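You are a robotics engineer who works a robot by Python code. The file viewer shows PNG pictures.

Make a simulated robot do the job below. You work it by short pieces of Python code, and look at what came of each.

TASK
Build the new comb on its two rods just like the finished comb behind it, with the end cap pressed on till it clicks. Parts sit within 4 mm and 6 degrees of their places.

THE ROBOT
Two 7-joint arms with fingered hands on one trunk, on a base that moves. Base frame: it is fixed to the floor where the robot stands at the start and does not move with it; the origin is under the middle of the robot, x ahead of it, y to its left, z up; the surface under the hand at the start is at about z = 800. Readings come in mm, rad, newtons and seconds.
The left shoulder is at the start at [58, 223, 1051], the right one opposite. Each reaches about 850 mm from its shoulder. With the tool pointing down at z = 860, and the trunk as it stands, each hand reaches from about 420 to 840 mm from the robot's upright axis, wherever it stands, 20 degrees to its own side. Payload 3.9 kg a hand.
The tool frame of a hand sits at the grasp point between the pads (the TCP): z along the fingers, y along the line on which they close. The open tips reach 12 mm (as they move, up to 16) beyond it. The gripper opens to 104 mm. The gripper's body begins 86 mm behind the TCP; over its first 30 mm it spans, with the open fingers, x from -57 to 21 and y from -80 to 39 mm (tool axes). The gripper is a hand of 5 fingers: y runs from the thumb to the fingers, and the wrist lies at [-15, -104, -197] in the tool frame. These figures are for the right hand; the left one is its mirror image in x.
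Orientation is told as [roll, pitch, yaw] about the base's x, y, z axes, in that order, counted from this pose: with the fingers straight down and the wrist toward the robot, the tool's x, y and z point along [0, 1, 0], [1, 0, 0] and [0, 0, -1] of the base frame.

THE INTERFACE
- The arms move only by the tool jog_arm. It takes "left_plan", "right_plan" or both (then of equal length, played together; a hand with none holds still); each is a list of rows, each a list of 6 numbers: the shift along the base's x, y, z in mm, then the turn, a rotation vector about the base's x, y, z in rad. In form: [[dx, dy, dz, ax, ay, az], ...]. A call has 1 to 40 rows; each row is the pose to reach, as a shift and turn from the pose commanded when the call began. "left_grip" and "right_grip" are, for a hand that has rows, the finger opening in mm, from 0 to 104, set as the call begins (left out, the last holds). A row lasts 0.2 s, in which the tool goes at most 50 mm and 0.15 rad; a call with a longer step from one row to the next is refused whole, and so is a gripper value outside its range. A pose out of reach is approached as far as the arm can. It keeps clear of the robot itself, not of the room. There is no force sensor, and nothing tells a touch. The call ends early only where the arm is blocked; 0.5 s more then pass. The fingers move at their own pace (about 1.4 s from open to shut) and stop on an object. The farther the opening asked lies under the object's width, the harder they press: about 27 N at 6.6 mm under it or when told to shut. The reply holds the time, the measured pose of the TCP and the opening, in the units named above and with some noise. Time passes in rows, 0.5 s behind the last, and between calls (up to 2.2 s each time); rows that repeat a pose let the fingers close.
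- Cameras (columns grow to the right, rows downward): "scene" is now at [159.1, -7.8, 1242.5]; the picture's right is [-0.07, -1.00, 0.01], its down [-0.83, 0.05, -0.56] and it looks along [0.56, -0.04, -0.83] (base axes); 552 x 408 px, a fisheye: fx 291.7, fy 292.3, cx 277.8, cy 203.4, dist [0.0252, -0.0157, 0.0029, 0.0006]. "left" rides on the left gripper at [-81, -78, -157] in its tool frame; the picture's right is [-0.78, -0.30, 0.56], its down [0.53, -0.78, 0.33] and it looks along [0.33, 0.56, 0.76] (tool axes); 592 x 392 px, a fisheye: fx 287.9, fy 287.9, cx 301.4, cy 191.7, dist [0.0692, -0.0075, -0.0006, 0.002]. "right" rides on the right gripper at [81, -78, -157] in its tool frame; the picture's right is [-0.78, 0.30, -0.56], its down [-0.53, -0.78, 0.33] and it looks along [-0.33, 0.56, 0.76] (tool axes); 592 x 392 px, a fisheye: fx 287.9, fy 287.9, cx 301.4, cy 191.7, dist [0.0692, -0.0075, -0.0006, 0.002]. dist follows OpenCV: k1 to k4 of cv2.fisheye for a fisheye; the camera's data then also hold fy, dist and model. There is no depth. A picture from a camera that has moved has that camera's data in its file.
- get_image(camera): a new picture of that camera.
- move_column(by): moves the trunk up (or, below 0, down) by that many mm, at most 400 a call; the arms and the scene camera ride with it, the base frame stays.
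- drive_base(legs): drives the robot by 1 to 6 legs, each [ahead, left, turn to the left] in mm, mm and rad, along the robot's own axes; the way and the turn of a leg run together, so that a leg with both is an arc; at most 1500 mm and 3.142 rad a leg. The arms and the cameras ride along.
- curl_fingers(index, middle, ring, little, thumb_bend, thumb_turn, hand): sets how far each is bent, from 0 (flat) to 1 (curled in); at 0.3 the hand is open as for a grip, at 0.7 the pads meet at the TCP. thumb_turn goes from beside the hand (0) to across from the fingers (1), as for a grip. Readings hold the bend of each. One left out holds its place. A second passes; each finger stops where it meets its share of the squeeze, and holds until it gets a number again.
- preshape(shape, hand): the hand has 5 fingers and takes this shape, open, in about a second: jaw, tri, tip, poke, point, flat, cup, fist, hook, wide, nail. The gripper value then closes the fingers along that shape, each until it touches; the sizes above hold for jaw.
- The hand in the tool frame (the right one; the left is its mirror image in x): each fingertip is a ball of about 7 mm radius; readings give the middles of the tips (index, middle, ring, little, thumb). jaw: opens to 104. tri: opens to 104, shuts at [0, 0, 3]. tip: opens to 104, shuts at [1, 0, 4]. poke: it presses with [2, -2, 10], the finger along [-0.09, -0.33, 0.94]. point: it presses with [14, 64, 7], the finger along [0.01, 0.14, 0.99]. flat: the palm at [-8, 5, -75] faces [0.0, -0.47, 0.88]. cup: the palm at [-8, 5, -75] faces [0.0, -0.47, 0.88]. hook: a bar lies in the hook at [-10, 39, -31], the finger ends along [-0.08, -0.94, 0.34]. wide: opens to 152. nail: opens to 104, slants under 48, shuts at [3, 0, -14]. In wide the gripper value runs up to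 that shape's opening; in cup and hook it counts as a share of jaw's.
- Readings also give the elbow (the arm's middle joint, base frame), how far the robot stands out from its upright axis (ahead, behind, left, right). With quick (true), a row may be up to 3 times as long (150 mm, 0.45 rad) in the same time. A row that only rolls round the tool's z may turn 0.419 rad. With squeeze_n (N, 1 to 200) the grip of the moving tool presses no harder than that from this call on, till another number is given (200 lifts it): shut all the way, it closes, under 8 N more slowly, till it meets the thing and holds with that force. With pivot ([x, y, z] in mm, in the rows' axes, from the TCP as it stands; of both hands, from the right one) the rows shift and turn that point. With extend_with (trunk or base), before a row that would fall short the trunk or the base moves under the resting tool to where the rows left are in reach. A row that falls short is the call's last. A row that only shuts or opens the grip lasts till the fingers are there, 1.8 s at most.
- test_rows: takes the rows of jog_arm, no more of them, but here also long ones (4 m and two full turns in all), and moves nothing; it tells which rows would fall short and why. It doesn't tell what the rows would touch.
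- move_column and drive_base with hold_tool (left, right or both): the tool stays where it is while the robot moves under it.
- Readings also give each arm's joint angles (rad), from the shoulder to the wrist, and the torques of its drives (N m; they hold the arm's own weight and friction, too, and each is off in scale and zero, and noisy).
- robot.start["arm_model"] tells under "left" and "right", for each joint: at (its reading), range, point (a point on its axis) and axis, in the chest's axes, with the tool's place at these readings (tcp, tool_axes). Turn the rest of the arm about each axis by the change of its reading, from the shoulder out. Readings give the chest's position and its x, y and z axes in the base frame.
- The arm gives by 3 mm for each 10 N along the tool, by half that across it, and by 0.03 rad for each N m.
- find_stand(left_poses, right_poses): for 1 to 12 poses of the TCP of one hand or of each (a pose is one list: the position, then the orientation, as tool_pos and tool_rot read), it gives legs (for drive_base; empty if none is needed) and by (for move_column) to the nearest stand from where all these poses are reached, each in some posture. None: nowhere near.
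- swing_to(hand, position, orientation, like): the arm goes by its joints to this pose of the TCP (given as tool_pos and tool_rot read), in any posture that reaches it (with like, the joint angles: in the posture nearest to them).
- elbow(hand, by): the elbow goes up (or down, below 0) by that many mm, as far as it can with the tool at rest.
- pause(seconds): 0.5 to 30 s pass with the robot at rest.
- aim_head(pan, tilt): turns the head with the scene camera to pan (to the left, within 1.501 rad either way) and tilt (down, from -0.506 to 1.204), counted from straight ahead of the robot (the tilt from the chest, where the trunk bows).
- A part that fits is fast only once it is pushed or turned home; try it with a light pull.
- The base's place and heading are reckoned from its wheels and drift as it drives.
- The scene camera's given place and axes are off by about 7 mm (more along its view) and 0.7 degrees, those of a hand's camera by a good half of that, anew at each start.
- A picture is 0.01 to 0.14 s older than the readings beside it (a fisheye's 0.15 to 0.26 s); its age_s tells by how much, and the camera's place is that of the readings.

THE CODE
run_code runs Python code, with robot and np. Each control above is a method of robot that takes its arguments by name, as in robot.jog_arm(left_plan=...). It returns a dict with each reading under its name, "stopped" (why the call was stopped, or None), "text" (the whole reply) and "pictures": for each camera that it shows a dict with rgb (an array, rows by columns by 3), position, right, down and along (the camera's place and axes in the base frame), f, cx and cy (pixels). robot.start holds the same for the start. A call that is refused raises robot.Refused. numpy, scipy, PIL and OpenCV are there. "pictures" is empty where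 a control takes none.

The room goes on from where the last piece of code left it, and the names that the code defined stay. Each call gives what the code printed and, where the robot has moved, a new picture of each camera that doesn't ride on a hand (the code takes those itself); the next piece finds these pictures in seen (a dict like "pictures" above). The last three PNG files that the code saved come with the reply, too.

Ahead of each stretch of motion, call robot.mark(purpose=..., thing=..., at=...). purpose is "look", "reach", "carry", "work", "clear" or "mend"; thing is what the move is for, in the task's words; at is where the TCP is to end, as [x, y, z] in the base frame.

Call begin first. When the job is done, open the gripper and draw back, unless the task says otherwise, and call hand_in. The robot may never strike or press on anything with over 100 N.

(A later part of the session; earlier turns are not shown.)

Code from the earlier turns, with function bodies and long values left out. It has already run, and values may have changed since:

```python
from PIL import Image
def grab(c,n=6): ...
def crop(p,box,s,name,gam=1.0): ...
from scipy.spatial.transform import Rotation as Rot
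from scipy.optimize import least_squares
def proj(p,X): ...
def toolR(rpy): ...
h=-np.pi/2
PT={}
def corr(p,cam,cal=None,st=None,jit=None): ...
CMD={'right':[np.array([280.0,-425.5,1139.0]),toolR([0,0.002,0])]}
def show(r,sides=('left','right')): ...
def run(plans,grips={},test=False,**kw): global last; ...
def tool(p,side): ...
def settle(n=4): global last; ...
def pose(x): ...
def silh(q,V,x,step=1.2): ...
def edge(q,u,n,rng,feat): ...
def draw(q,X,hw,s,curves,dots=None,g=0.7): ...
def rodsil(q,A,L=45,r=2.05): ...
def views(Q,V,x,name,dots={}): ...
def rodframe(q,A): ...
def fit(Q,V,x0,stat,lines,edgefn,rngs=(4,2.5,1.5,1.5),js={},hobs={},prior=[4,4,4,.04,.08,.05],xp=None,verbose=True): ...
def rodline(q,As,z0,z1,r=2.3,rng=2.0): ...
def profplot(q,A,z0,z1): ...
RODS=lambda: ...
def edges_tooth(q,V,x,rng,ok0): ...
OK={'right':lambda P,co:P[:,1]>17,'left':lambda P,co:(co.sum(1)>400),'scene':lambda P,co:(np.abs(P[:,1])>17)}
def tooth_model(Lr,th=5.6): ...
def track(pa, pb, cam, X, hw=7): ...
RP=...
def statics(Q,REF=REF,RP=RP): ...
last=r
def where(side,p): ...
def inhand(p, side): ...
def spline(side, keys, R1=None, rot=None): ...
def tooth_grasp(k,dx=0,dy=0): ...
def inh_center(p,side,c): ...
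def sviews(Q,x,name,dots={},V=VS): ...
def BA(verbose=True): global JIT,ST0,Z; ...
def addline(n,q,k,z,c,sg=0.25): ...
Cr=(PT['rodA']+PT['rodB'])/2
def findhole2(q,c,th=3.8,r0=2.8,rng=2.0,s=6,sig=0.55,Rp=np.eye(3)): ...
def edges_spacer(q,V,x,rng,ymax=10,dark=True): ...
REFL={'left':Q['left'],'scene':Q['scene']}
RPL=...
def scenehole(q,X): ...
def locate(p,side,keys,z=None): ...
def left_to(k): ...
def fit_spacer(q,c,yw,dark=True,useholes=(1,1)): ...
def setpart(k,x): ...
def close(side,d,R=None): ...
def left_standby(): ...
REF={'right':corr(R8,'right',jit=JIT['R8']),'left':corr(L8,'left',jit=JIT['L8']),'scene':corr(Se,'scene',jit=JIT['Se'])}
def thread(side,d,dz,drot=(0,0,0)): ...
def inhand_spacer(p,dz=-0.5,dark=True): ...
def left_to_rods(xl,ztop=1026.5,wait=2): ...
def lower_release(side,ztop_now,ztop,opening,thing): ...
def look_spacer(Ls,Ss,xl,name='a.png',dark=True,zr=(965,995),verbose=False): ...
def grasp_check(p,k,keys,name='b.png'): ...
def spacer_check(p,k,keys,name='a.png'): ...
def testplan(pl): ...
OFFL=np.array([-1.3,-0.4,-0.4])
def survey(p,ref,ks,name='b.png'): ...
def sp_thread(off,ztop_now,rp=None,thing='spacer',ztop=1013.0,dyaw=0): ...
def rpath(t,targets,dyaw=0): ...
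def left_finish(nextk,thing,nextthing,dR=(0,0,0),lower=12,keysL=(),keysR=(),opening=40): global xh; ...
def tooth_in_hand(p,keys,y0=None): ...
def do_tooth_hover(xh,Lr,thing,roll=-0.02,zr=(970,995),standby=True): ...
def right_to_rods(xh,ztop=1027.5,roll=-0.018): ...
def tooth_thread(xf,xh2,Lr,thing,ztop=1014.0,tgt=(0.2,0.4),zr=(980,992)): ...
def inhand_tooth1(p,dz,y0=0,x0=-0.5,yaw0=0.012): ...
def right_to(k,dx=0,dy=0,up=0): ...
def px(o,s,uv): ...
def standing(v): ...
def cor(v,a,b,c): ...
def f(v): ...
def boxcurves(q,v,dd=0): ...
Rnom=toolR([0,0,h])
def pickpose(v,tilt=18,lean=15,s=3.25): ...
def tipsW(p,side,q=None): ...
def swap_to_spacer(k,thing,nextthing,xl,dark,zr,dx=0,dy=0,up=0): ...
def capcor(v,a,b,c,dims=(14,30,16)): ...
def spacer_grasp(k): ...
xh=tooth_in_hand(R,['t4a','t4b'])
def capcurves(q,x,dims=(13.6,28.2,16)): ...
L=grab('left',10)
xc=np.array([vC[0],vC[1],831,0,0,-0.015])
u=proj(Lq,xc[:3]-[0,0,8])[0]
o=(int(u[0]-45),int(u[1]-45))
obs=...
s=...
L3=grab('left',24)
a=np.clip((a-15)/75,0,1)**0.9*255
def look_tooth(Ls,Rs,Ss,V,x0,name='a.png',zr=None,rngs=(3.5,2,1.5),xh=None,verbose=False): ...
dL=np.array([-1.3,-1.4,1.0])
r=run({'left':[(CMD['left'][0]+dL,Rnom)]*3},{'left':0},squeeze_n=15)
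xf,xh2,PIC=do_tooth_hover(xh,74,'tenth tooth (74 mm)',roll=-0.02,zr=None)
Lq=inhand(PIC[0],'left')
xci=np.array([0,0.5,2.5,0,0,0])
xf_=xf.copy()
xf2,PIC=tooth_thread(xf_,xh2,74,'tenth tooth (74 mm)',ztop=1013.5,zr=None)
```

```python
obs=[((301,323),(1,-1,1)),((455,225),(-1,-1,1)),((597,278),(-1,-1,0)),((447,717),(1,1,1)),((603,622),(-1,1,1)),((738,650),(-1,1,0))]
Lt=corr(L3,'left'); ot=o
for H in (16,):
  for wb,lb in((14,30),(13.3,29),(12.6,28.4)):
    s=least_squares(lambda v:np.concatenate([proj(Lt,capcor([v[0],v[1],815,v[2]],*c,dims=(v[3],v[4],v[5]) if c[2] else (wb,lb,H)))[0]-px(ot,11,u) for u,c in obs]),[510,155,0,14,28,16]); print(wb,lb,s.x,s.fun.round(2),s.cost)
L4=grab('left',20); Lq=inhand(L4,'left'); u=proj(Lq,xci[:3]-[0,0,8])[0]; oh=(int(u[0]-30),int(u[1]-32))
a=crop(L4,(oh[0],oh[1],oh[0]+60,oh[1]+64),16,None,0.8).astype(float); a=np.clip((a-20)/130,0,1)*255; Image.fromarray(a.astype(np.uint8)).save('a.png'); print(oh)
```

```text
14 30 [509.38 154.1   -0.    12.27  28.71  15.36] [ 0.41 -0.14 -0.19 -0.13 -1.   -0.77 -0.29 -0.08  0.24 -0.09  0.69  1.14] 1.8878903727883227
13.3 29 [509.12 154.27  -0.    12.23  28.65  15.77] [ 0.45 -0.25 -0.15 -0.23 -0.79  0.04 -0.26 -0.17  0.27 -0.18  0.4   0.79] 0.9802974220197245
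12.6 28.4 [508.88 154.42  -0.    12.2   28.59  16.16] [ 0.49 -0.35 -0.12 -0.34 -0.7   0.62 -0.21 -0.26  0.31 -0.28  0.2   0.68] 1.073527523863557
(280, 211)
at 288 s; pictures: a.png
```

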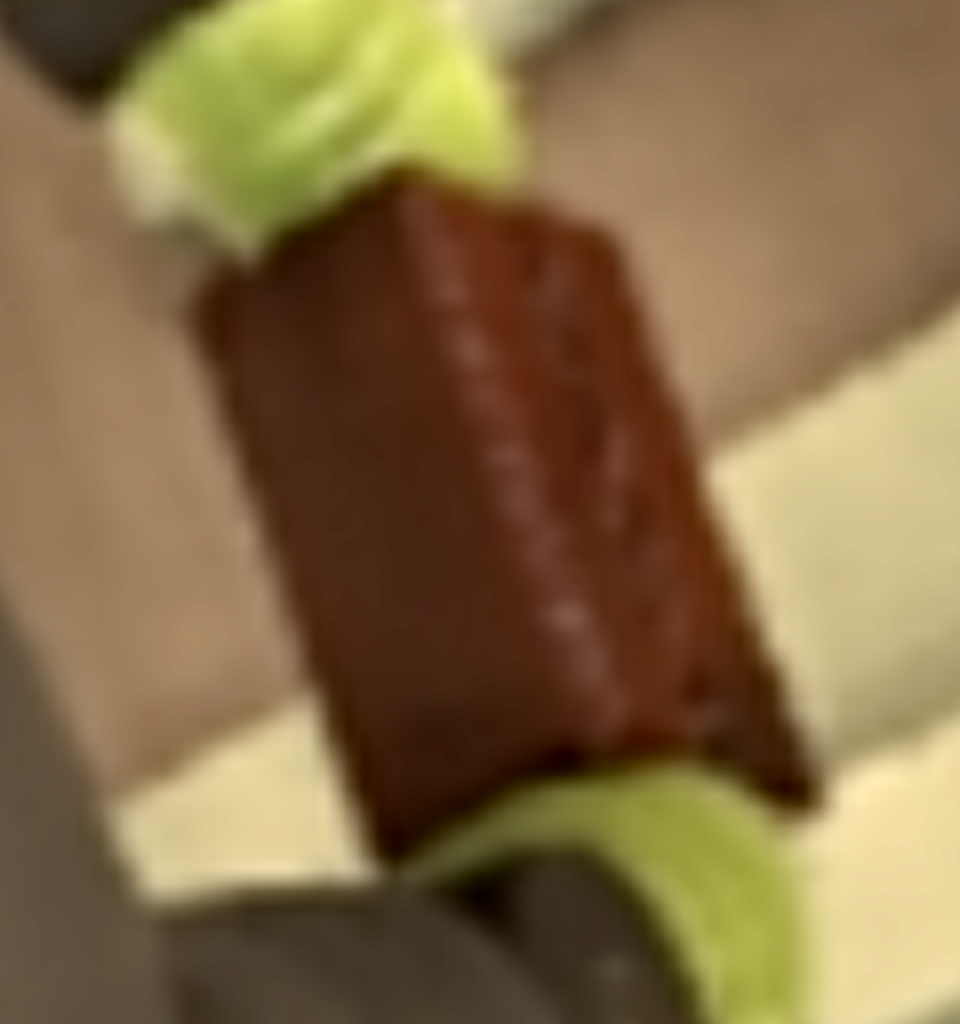

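```python
def capP(c): return np.array([c[0]*6.12,c[1]*14.3,0]) if c[2] else np.array([c[0]*6.65,c[1]*14.6,-15.8])
obsH=[((192,300),(1,-1,1)),((405,165),(-1,-1,1)),((615,228),(-1,-1,0)),((392,874),(1,1,1)),((828,805),(-1,1,0))]
def fcap(v):
    t,Rr=pose(v); return np.r_[np.concatenate([proj(Lq,t+Rr@capP(c))[0]-px(oh,16,u) for u,c in obsH])/0.4,(v[2]-2.5)/0.7,v[3]/0.03,v[4]/0.05]
s=least_squares(fcap,[0,1.4,2.5,0,0,0]); xci=s.x; print(xci[:3],np.degrees(xci[3:]),s.fun.round(1))
xb=xci[:3]+pose(xci)[1]@[0,0,-15.8]; print('bottom centre in hand',xb)
p,Rr=CMD['right']; R2=Rot.from_rotvec([0.015,0,0]).as_matrix()@Rr; e=p+[0.2,-0.7,-4.2]
robot.mark(purpose='carry',thing='tenth tooth (74 mm)',at=[float(v) for v in e]); run({'right':[(p+[0.1,-0.5,-2.5],R2),(e,R2)]})
robot.mark(purpose='clear',thing='tenth tooth (74 mm)',at=[float(v) for v in e]); r=run({'right':[(e,R2)]},{'right':22}); show(r,['right'])
gl=np.array([Cr[0],Cr[1],1021.5])-OFFL-xb; p=CMD['right'][0]
pr=spline('right',[(2,p+[0,0,24]),(3,p+[0,-14,36]),(6,[398,-100,1042]),(10,[410,-215,1010])])
pl_=spline('left',[(2,CMD['left'][0]),(7,[378,140,1026]),(9,[386,92,1056]),(13,gl+[0,0,17]),(16,gl)],toolR([0,0,h-xci[5]]))
pl={'right':pr,'left':pl_}; testplan(pl); robot.mark(purpose='carry',thing='end cap (right hand draws aside)',at=[float(v) for v in gl])
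r=run(pl); L,R,S=settle(); show(last); where('left',L); PIC=(L,R,S)
crop(S,(195,55,305,175),8,'c.png',0.7); crop(L,(260,195,380,295),9,'b.png',0.6);
```

```text
[0.43 1.29 2.53] [-0.02  1.33 -0.05] [ 0.7 -0.1  0.5 -0.6 -0.7  0.7 -0.6  1.1  0.  -1.   0.  -0.   0.5]
bottom centre in hand [  0.06   1.28 -13.26]
t 290.1 stopped None
right [389.6, 20.2, 1009.2] [0.025, -0.051, -0.013] gap 22.2 tips [[7.8, 17.8, 4.4], [-8.3, 18.9, 4.5]] [0.5, -19.2, 2.6] q [2.082, 0.29, -1.454, 1.801, -1.902, 1.644, -1.641]
t 295.0 stopped None
left [390.0, 24.9, 1035.5] [-0.002, 0.002, -1.572] gap 19.6 tips [[-3.0, 14.9, 3.9], [9.5, -3.5, -59.1]] [-2.8, -16.9, 1.2] q [1.92, 0.471, -1.257, 1.445, 2.014, -1.421, -0.504]
right [408.7, -213.5, 1011.2] [0.026, -0.051, -0.013] gap 22.4 tips [[7.8, 17.8, 4.4], [-8.3, 18.9, 4.5]] [0.5, -19.2, 2.6] q [2.004, 0.951, -1.377, 1.991, -1.859, 1.513, -2.093]
left cmd [ 390.04   24.04 1035.16] cam-cmd [-0.78 -0.18 -0.12]
at 295 s; pictures: scene, c.png, b.png
```

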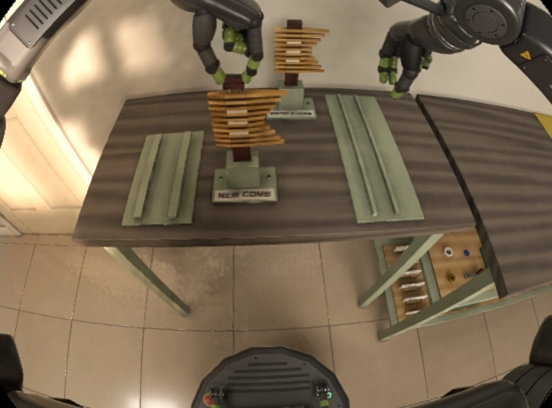

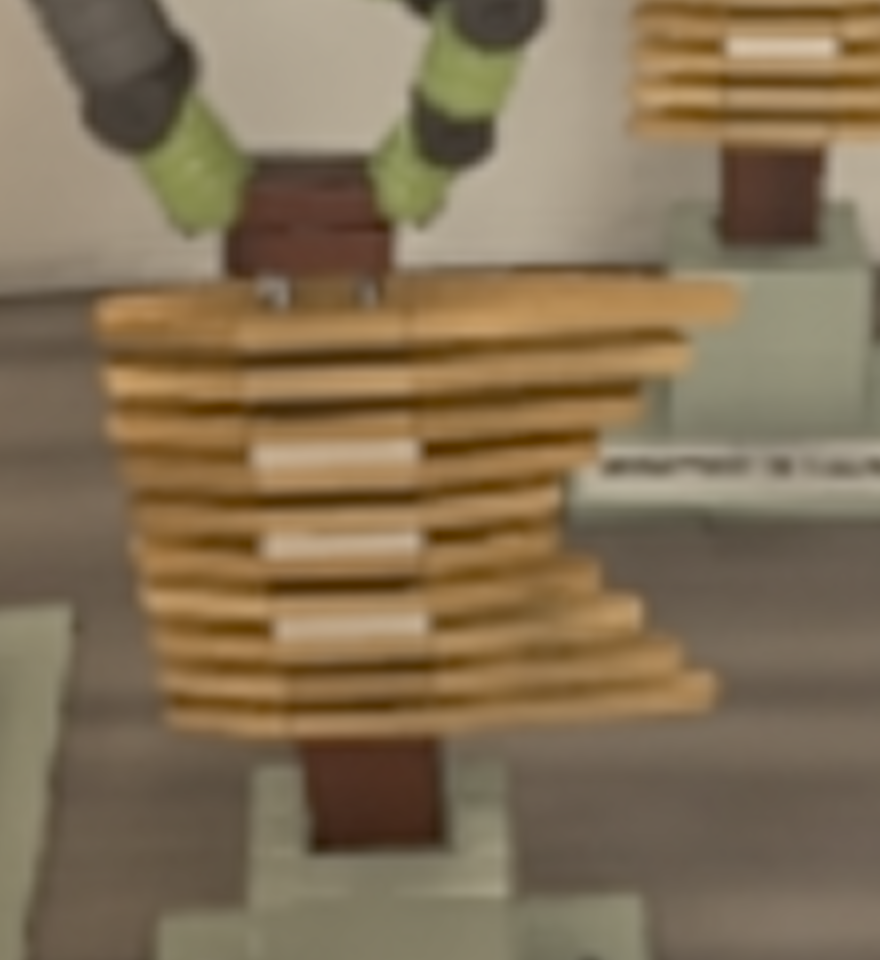

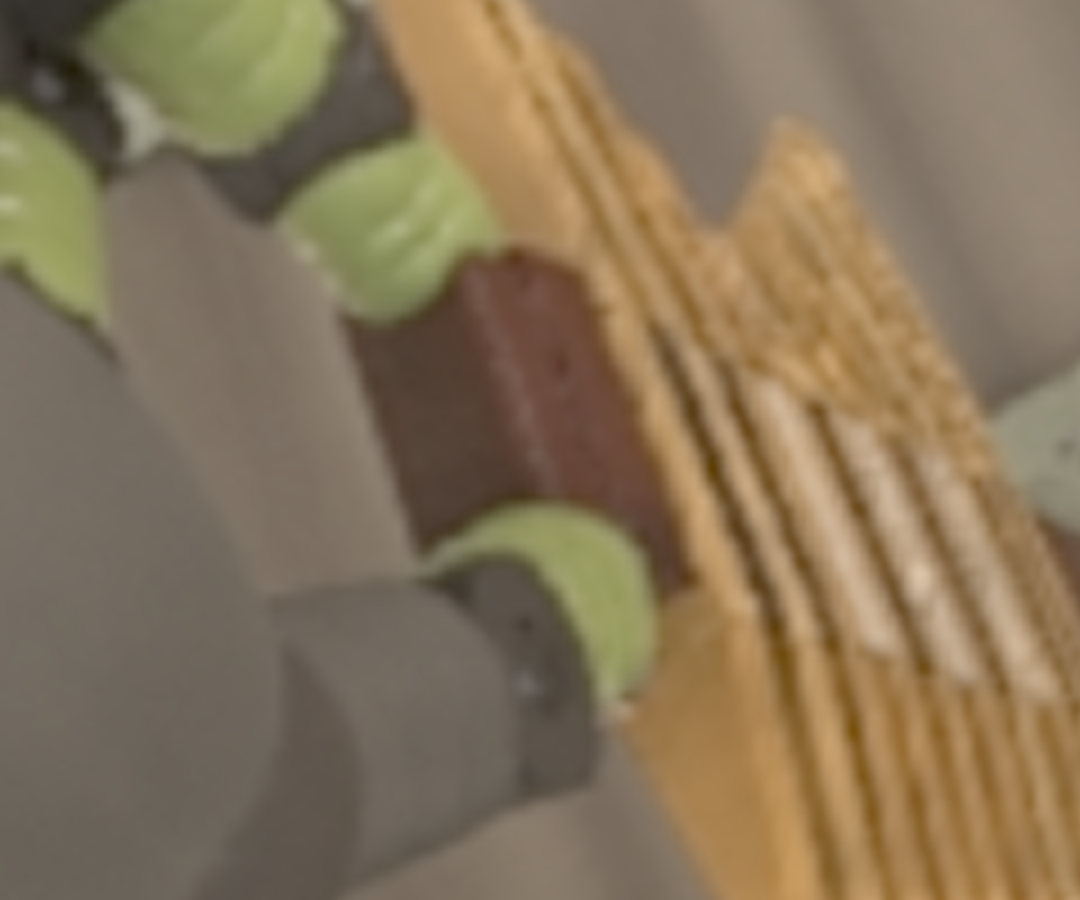

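```python
VC=np.array([[a*6.12,b*14.3,0] for a in(1,-1) for b in(1,-1)]+[[a*6.65,b*14.6,z] for a in(1,-1) for b in(1,-1) for z in(-8.3,-15.8)])
def edges_cap(q,V,x,rng):
    P,u,n=silh(q,V,x,0.8); s,g,ci,co=edge(q,u,n,rng,lambda pr:-pr.mean(-1))
    ok=(g>4)&(np.abs(s)<rng-0.05)&(co[:,1]<co[:,0]*0.97)&(ci[:,0]>ci[:,1]*1.08)&(ci.mean(1)<co.mean(1)*0.7)
    return P[ok],(u+n*s[:,None])[ok],n[ok]
def look_cap(L,S,x0,name='a.png',rngs=(4,2.5,1.5,1.5),prior=[3,3,4,.04,.08,.04]):
    Q={'left':corr(L,'left'),'scene':corr(S,'scene')}; stat=statics(Q,REFL,RPL); print({c:len(v) for c,v in stat.items()})
    x,Qf,dots,J=fit(Q,VC,x0,stat,{},lambda c,q,x,r:edges_cap(q,VC,x,r),rngs=rngs,prior=prior,js={'left':[.8,.8,.8,2,2,2]})
    b=x[:3]+pose(x)[1]@[0,0,-15.8]; print('bottom',b,'off',b[:2]-Cr[:2])
    Vt=tooth_model(74); xt=np.r_[Cr[:2],1009.7,0,0,0]
    o=[draw(Qf[c],Cr+[0,0,zz],hw,s,[silh(Qf[c],VC,x)[1],rodsil(Qf[c],PT['rodA'],r=2.45),rodsil(Qf[c],PT['rodB'],r=2.45),silh(Qf[c],Vt,xt)[1]],dots.get(c),g) for c,zz,hw,s,g in [('left',8,(40,40),10,0.55),('scene',6,(25,25),16,0.6)]]
    Image.fromarray(np.hstack(o)).save(name); return x,b,Qf
xcap,b,Qf=look_cap(PIC[0],PIC[2],np.r_[Cr[:2],1034.0,0,0,0])
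```

```text
{'left': 9, 'scene': 6}
   left stat [-0.2  -0.01  0.19  0.36  0.05  0.13 -0.    0.02  0.    0.03 -0.1   0.15  0.05 -0.19  0.02  0.05  0.07 -0.17]
   left edge [114.    -0.16   0.47]
   scene stat [ 0.03  0.56 -0.    0.58  0.12 -0.16  0.09 -0.15 -0.06  0.01  0.39  0.01]
   scene edge [49.   -0.5   0.52]
   J [-0.28 -0.64 -0.53  3.5   0.16  0.01  0.01  0.08 -0.03 -0.17  0.17  0.24]
part [ 387.34   25.9  1034.5 ] off [-1.46  0.98] deg [ 2.08 11.53  0.92] sd [0.6  0.44 0.58] [1.56 1.53 0.99]
bottom [ 384.18   26.42 1019.03] off [-4.63  1.5 ]
at 295 s; pictures: a.png
```

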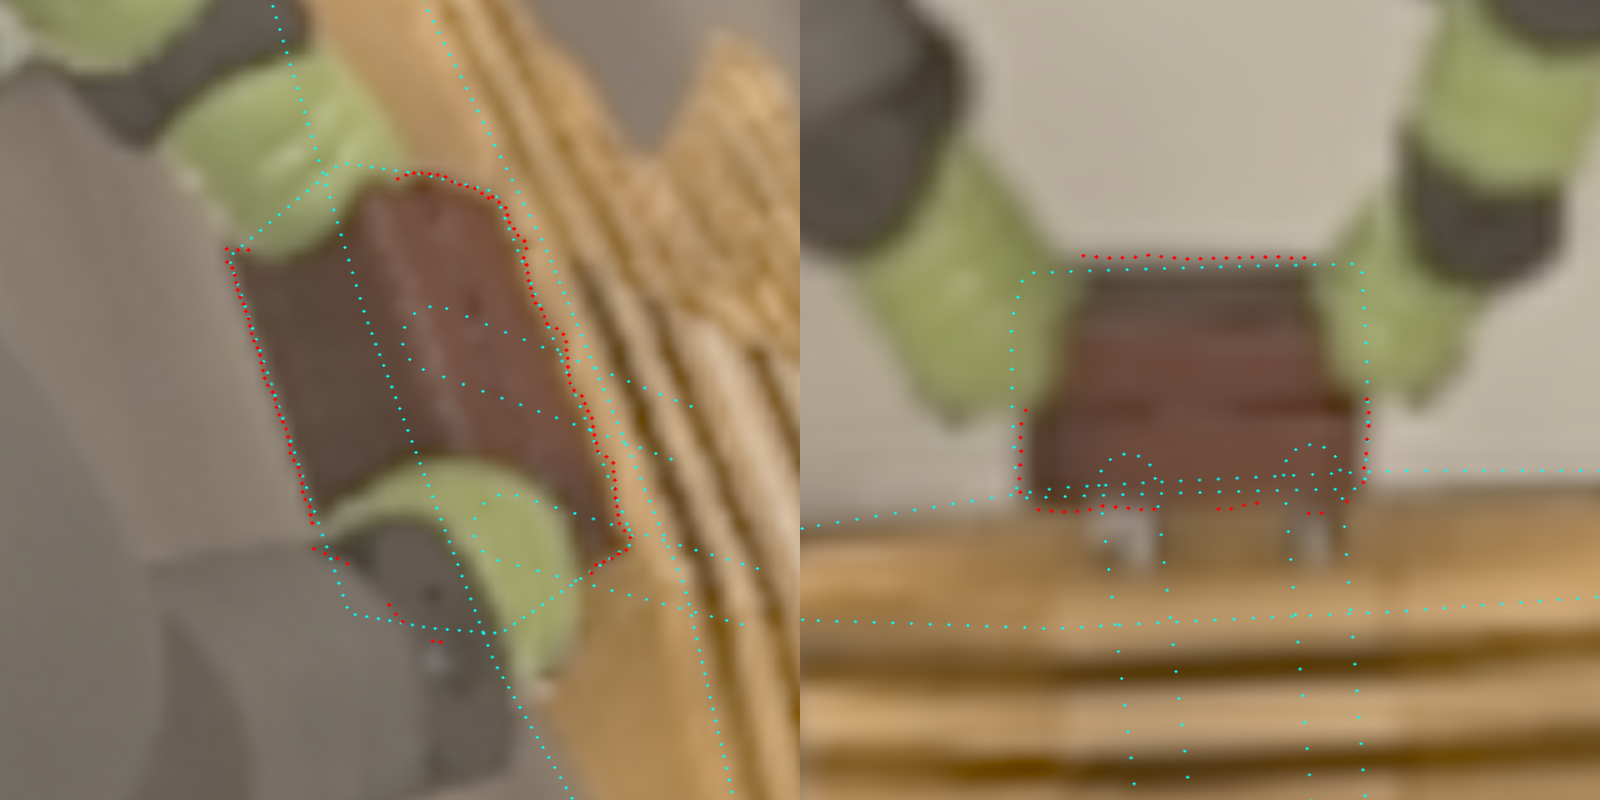

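```python
VC0=VC.copy()
# calibrate the edge allowance on the earlier in-hand picture, where the cap was upright
qh=inhand(L4,'left')
for e in(0,0.3,0.6):
    VC=VC0+np.c_[np.sign(VC0[:,0])*e,np.sign(VC0[:,1])*e,np.where(VC0[:,2]==0,e,np.where(VC0[:,2]<-10,-e,0))]
    P,u,n=silh(qh,VC,xci,0.8); s_,g,ci,co=edge(qh,u,n,2.5,lambda pr:-pr.mean(-1)); ok=np.abs(P[:,1])<11
    print(e,'far',np.median(s_[ok&(P[:,0]>0)]).round(2),'near',np.median(s_[ok&(P[:,0]<0)]).round(2))
e=0.4; VC=VC0+np.c_[np.sign(VC0[:,0])*e,np.sign(VC0[:,1])*e,np.where(VC0[:,2]==0,e,np.where(VC0[:,2]<-10,-e,0))]
for pp in(0.08,0.02):
    xcap,b,Qf=look_cap(PIC[0],PIC[2],np.r_[386.5,25.5,1034.5,0,0.03,0],prior=[3,3,4,.03,pp,.04],rngs=(3,1.5,1.5))
A=crop(L4,(285,205,355,285),11,None,0.6); B=crop(PIC[0],(285,205,355,285),11,None,0.6); Image.fromarray(np.hstack([A,B])).save('b.png')
```

```text
0 far 0.8 near -0.0
0.3 far 0.2 near -0.55
0.6 far -0.4 near -1.1
{'left': 9, 'scene': 6}
   left stat [-0.2  -0.1   0.2   0.26  0.02  0.05  0.04  0.05 -0.01 -0.03 -0.08  0.14 -0.02 -0.27  0.04 -0.05  0.19  0.05]
   left edge [116.    -0.     0.48]
   scene stat [-0.04  0.51 -0.07  0.52  0.06 -0.21  0.02 -0.2  -0.12 -0.05  0.32 -0.03]
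   scene edge [51.   -0.09  0.43]
   J [-0.15  0.26 -0.24  1.52  0.52  0.02 -0.02 -0.02 -0.11 -0.11  0.23  0.09]
part [ 387.14   25.08 1033.73] off [-1.67  0.17] deg [6.41 5.38 2.78] sd [0.57 0.36 0.52] [1.4  1.06 0.8 ]
bottom [ 385.59   26.77 1018.1 ] off [-3.22  1.86]
{'left': 9, 'scene': 6}
   left stat [-0.21 -0.09  0.19  0.27  0.02  0.05  0.03  0.03 -0.02 -0.03 -0.08  0.13  0.   -0.26  0.02 -0.03  0.17  0.02]
   left edge [114.    -0.04   0.47]
   scene stat [-0.04  0.53 -0.07  0.54  0.06 -0.19  0.02 -0.18 -0.12 -0.03  0.33 -0.01]
   scene edge [51.   -0.06  0.42]
   J [-0.21  0.26 -0.38  1.47  0.35  0.01 -0.02 -0.02 -0.07 -0.11  0.2   0.09]
part [ 386.86   25.04 1033.91] off [-1.95  0.13] deg [6.47 4.54 2.77] sd [0.57 0.36 0.51] [1.38 1.05 0.77]
bottom [ 385.53   26.76 1018.26] off [-3.27  1.84]
at 295 s; pictures: a.png, b.png
```

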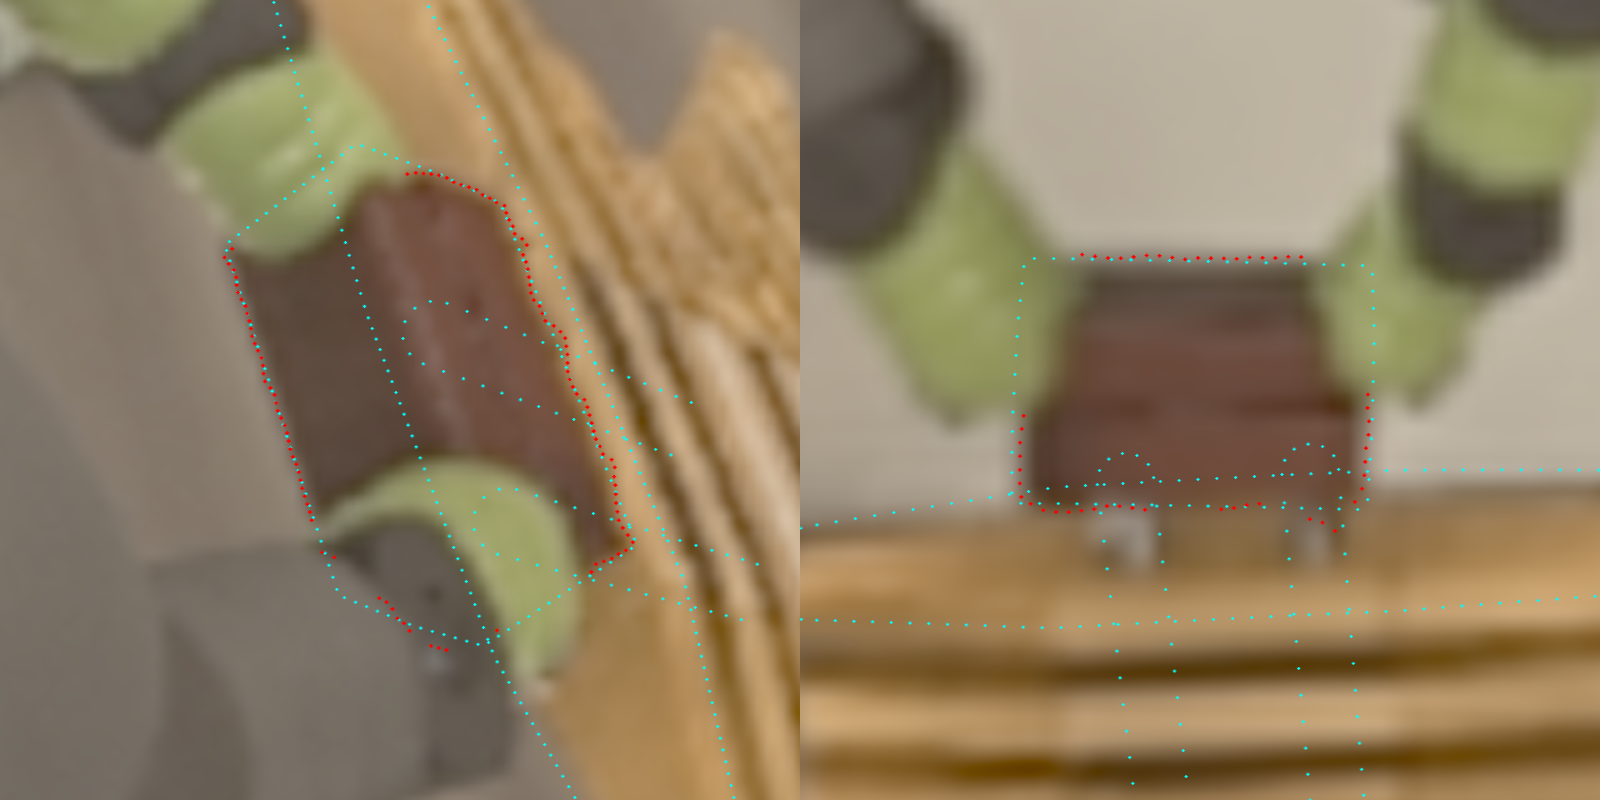

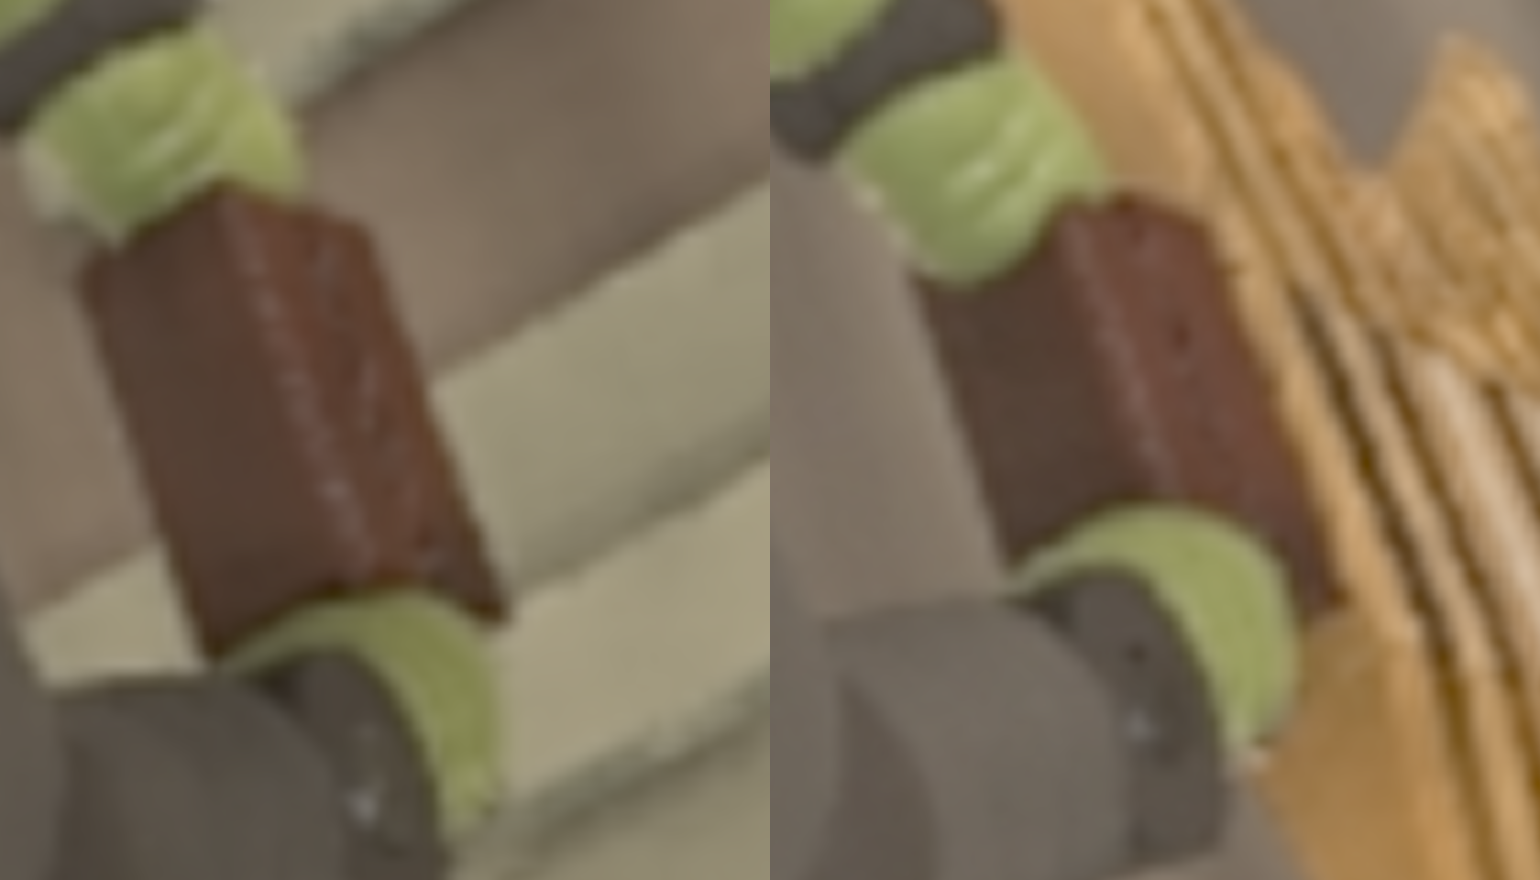

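```python
e=0.25; VC=VC0+np.c_[np.sign(VC0[:,0])*e,np.sign(VC0[:,1])*e,np.where(VC0[:,2]==0,e,np.where(VC0[:,2]<-10,-e,0))]
def edges_cap(q,V,x,rng):
    P,u,n=silh(q,V,x,0.8); s,g,ci,co=edge(q,u,n,rng,lambda pr:-pr.mean(-1))
    ok=(g>4)&(np.abs(s)<rng-0.05)&(co[:,1]<co[:,0]*0.97)&(ci[:,0]>ci[:,1]*1.08)&(ci.mean(1)<co.mean(1)*0.7)
    if q['position'][0]>200: ok&=~((P[:,1]>9)&(P[:,0]>-3))&~((P[:,1]<-12)&(P[:,2]>-5))
    else: ok&=~((P[:,2]<-15)&(np.abs(np.abs(P[:,1])-8)<4))
    return P[ok],(u+n*s[:,None])[ok],n[ok]
xcap,b,Qf=look_cap(PIC[0],PIC[2],np.r_[386.5,25.5,1034.5,0,0.03,0],prior=[3,3,4,.03,.03,.04],rngs=(3,1.5,1.5),name='b.png')
L5=grab('left',12); S5=grab('scene',16)
xcap,b,Qf=look_cap(L5,S5,np.r_[386.5,25.5,1034.5,0,0.03,0],prior=[3,3,4,.03,.03,.04],rngs=(3,1.5,1.5))
```

```text
{'left': 9, 'scene': 6}
   left stat [-0.17 -0.08  0.23  0.27  0.03  0.07  0.05  0.07  0.   -0.01 -0.06  0.16 -0.02 -0.26  0.08 -0.05  0.17  0.03]
   left edge [98.   -0.04  0.35]
   scene stat [-0.01  0.48 -0.03  0.5   0.09 -0.24  0.06 -0.23 -0.08 -0.07  0.35 -0.06]
   scene edge [40.   -0.07  0.37]
   J [-0.07 -0.15 -0.07  2.51  0.77  0.   -0.04  0.04 -0.14 -0.16  0.26  0.18]
part [ 387.32   25.35 1034.24] off [-1.49  0.43] deg [4.47 7.75 1.89] sd [0.58 0.38 0.53] [1.64 1.26 0.99]
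bottom [ 385.16   26.51 1018.63] off [-3.65  1.59]
{'left': 9, 'scene': 6}
   left stat [-0.17 -0.07  0.24  0.25  0.02  0.06  0.05  0.08  0.   -0.02 -0.06  0.16 -0.01 -0.26  0.07 -0.05  0.17  0.04]
   left edge [98.   -0.04  0.34]
   scene stat [-0.01  0.49 -0.04  0.5   0.09 -0.24  0.06 -0.23 -0.09 -0.07  0.36 -0.06]
   scene edge [40.   -0.07  0.36]
   J [-0.07 -0.15 -0.08  2.52  0.74 -0.03 -0.03  0.04 -0.14 -0.15  0.26  0.19]
part [ 387.31   25.37 1034.25] off [-1.5   0.45] deg [4.28 7.76 1.8 ] sd [0.58 0.38 0.53] [1.64 1.26 0.99]
bottom [ 385.14   26.48 1018.64] off [-3.66  1.56]
at 295 s; pictures: b.png, a.png
```

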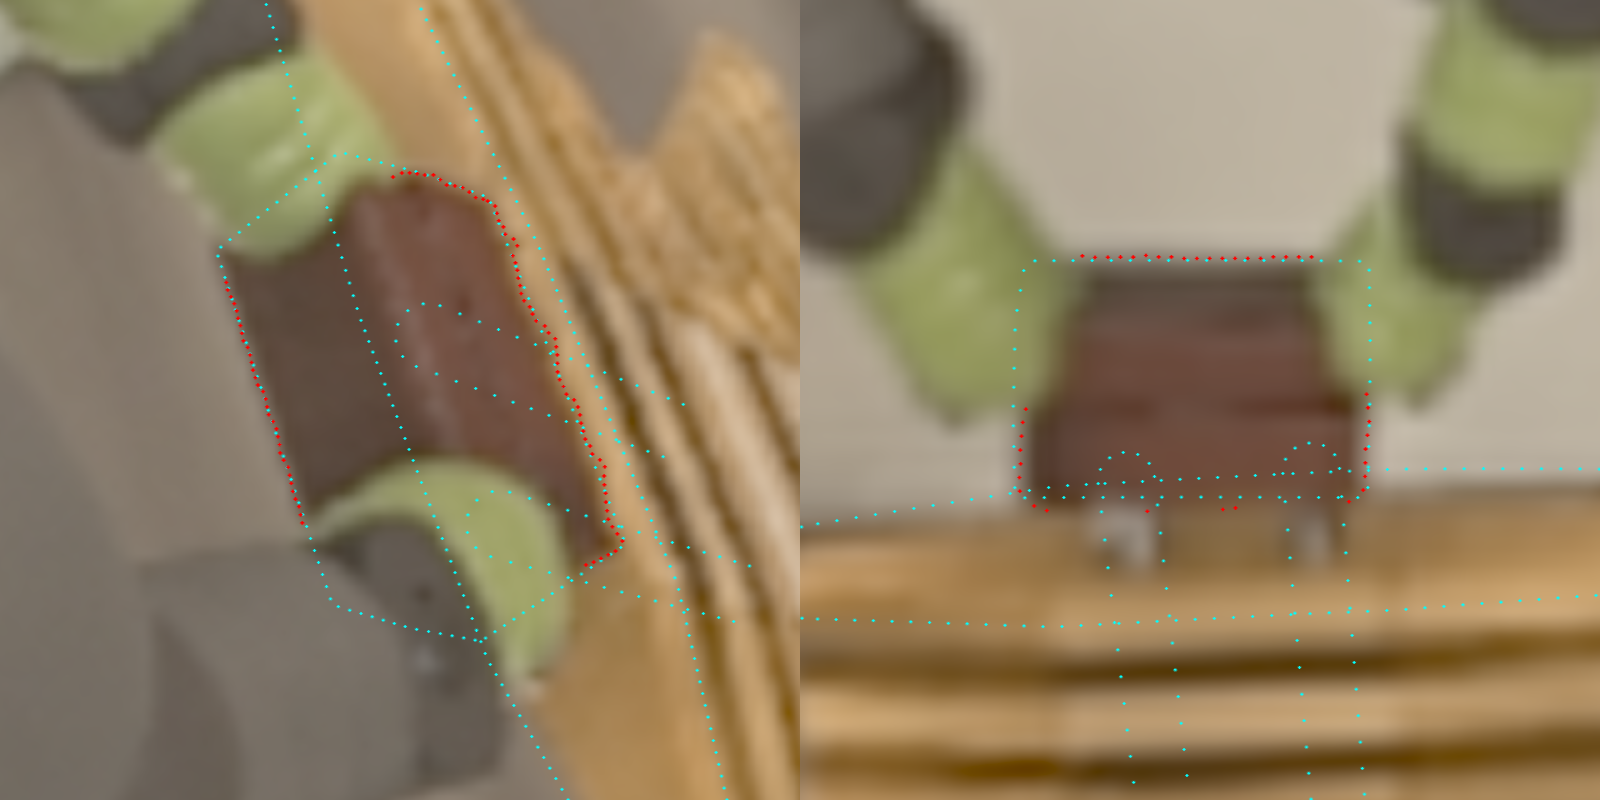

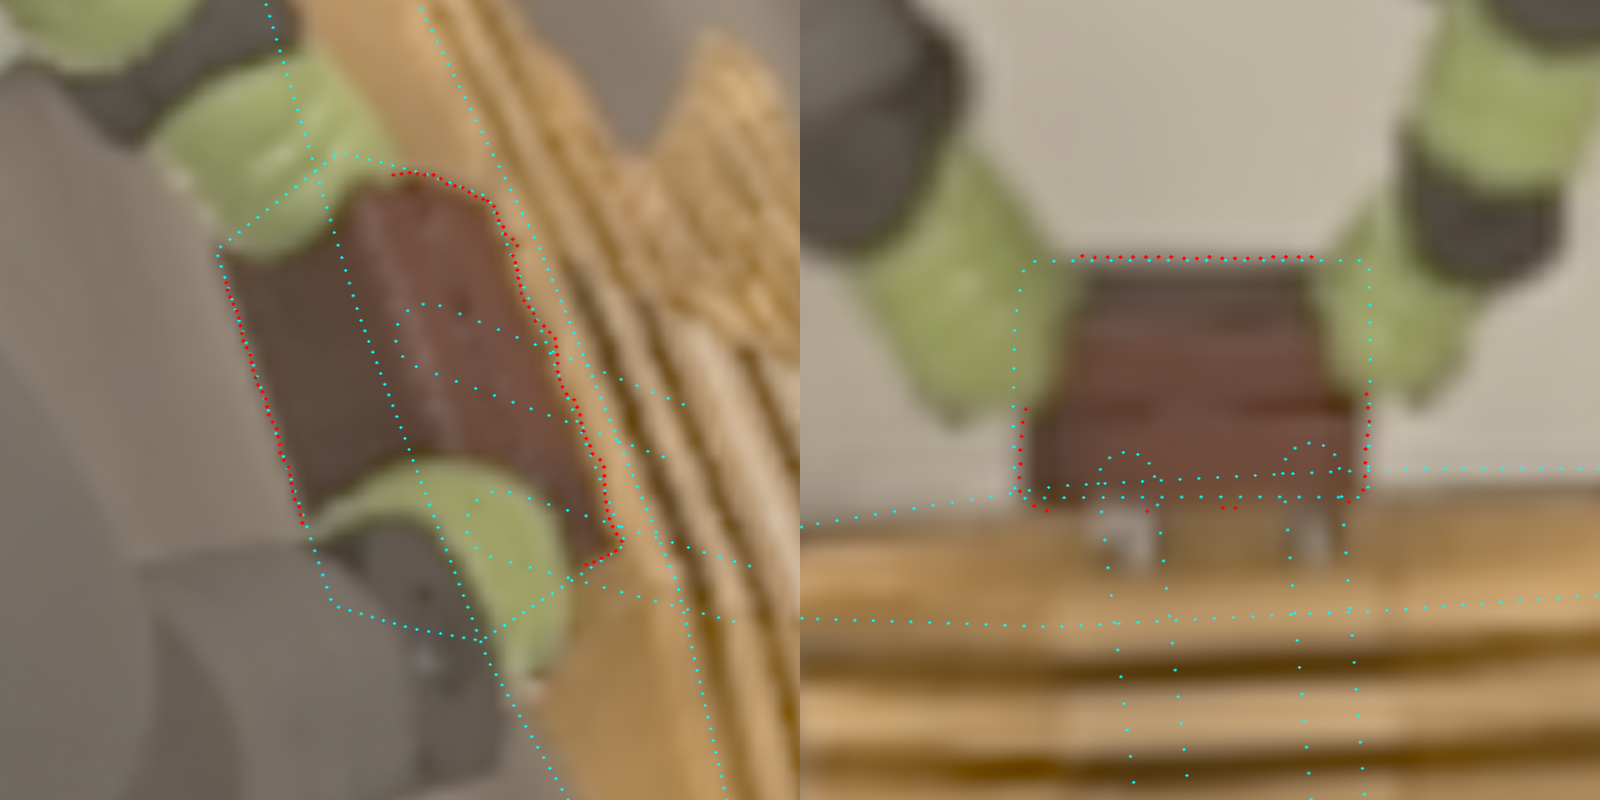

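```python
p,Rr=CMD['left']; bw=np.array([Cr[0]-3.4,Cr[1]+1.4,1018.3]); tcp=p+OFFL*[0.7,1,0.5]
D=Rot.from_rotvec(np.radians([-2.5,-3,-1.2])).as_matrix()
pn=p+(np.array([Cr[0],Cr[1],bw[2]])+D@(tcp-bw)-tcp); print(pn-p)
pl_=[(pn+[0,0,0.3],D@Rr),(pn+[0,0,0],D@Rr),(pn+[0,0,-1.8],D@Rr),(pn+[0,0,-3.8],D@Rr),(pn+[0,0,-6],D@Rr)]
robot.mark(purpose='carry',thing='end cap',at=[float(v) for v in pl_[-1][0]]); r=run({'left':pl_})
L,R,S=settle(); show(last,['left']); where('left',L); PIC=(L,R,S)
xcap,b,Qf=look_cap(L,S,np.r_[Cr[:2],1028.5,0.02,0.03,0],prior=[3,3,4,.03,.03,.04],rngs=(4,2.5,1.5,1.5))
```

```text
[ 2.47 -0.74  0.27]
t 296.8 stopped None
left [392.4, 23.0, 1032.4] [0.054, -0.044, -1.588] gap 20.4 tips [[0.7, 15.2, 2.9], [9.5, -3.5, -59.1]] [-1.3, -16.9, 2.5] q [1.89, 0.504, -1.234, 1.496, 1.99, -1.361, -0.531]
left cmd [ 392.52   23.3  1029.44] cam-cmd [-1.24 -0.84  3.26]
{'left': 9, 'scene': 6}
   left stat [ 0.17  0.19  0.16  0.    0.07 -0.11 -0.17 -0.07  0.09  0.02 -0.08  0.16 -0.13 -0.18  0.01 -0.05  0.27  0.23]
   left edge [35.   -0.06  0.35]
   scene stat [ 0.03  0.47 -0.15  0.22  0.13 -0.27  0.07 -0.26 -0.13 -0.08  0.34 -0.16]
   scene edge [43.    0.28  0.29]
   J [ 0.34 -0.24 -0.08  1.5   0.89  1.18 -0.04  0.03 -0.17 -0.12  0.17  0.15]
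part [ 383.6    23.45 1037.35] off [-5.21 -1.47] deg [0.14 2.99 0.62] sd [0.85 0.58 0.67] [1.72 2.49 1.19]
bottom [ 382.78   23.48 1021.57] off [-6.03 -1.44]
at 297 s; pictures: scene, a.png
```

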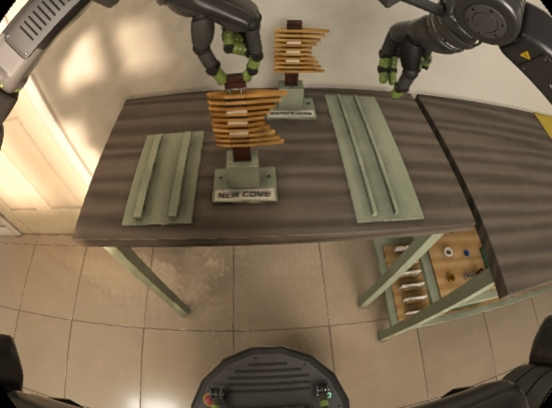

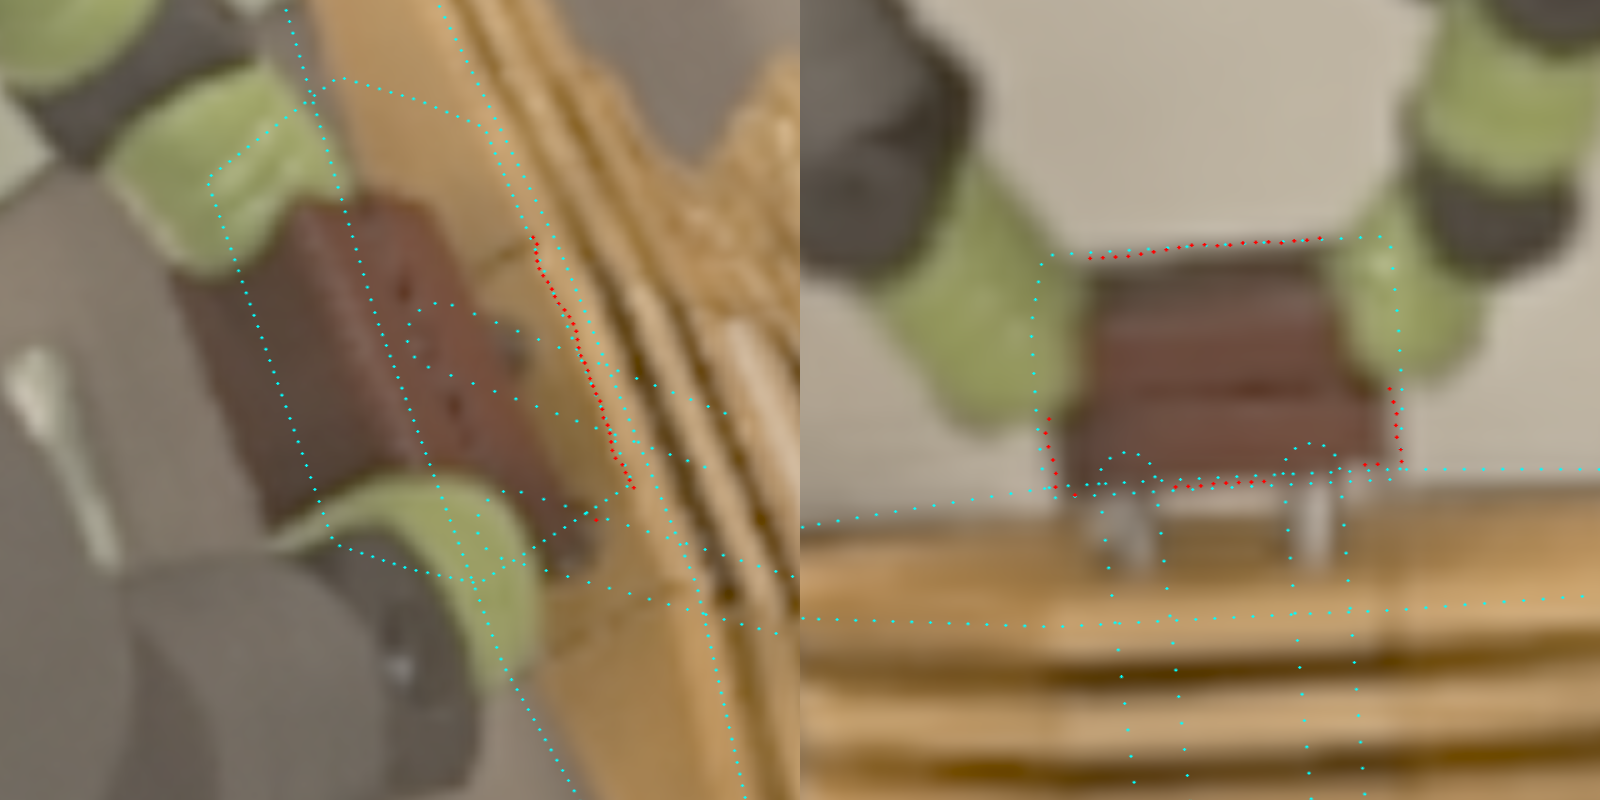

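```python
L5=grab('left',12); S5=grab('scene',16)
xcap,b,Qf=look_cap(L5,S5,np.r_[391.5,24,1032.3,0.0,0.0,0],prior=[3,3,4,.04,.05,.04],rngs=(3,2,1.5,1.5))
crop(L5,(285,205,365,295),11,'b.png',0.6);
```

```text
{'left': 9, 'scene': 6}
   left stat [ 0.18  0.25  0.19  0.06  0.08 -0.05 -0.23 -0.08  0.1   0.08 -0.11  0.2  -0.12 -0.13  0.08 -0.02  0.11  0.04]
   left edge [87.   -0.17  0.6 ]
   scene stat [ 0.07  0.48 -0.09  0.24  0.18 -0.26  0.12 -0.24 -0.08 -0.06  0.38 -0.15]
   scene edge [43.    0.07  0.25]
   J [ 0.26 -1.41  0.04  4.42  0.71  1.06 -0.02  0.1  -0.14 -0.19  0.15  0.3 ]
part [ 390.98   25.21 1033.12] off [2.17 0.29] deg [-2.92  6.11  2.66] sd [0.64 0.5  0.56] [1.65 1.41 1.07]
bottom [ 389.34   24.33 1017.43] off [ 0.53 -0.59]
at 297 s; pictures: a.png, b.png
```

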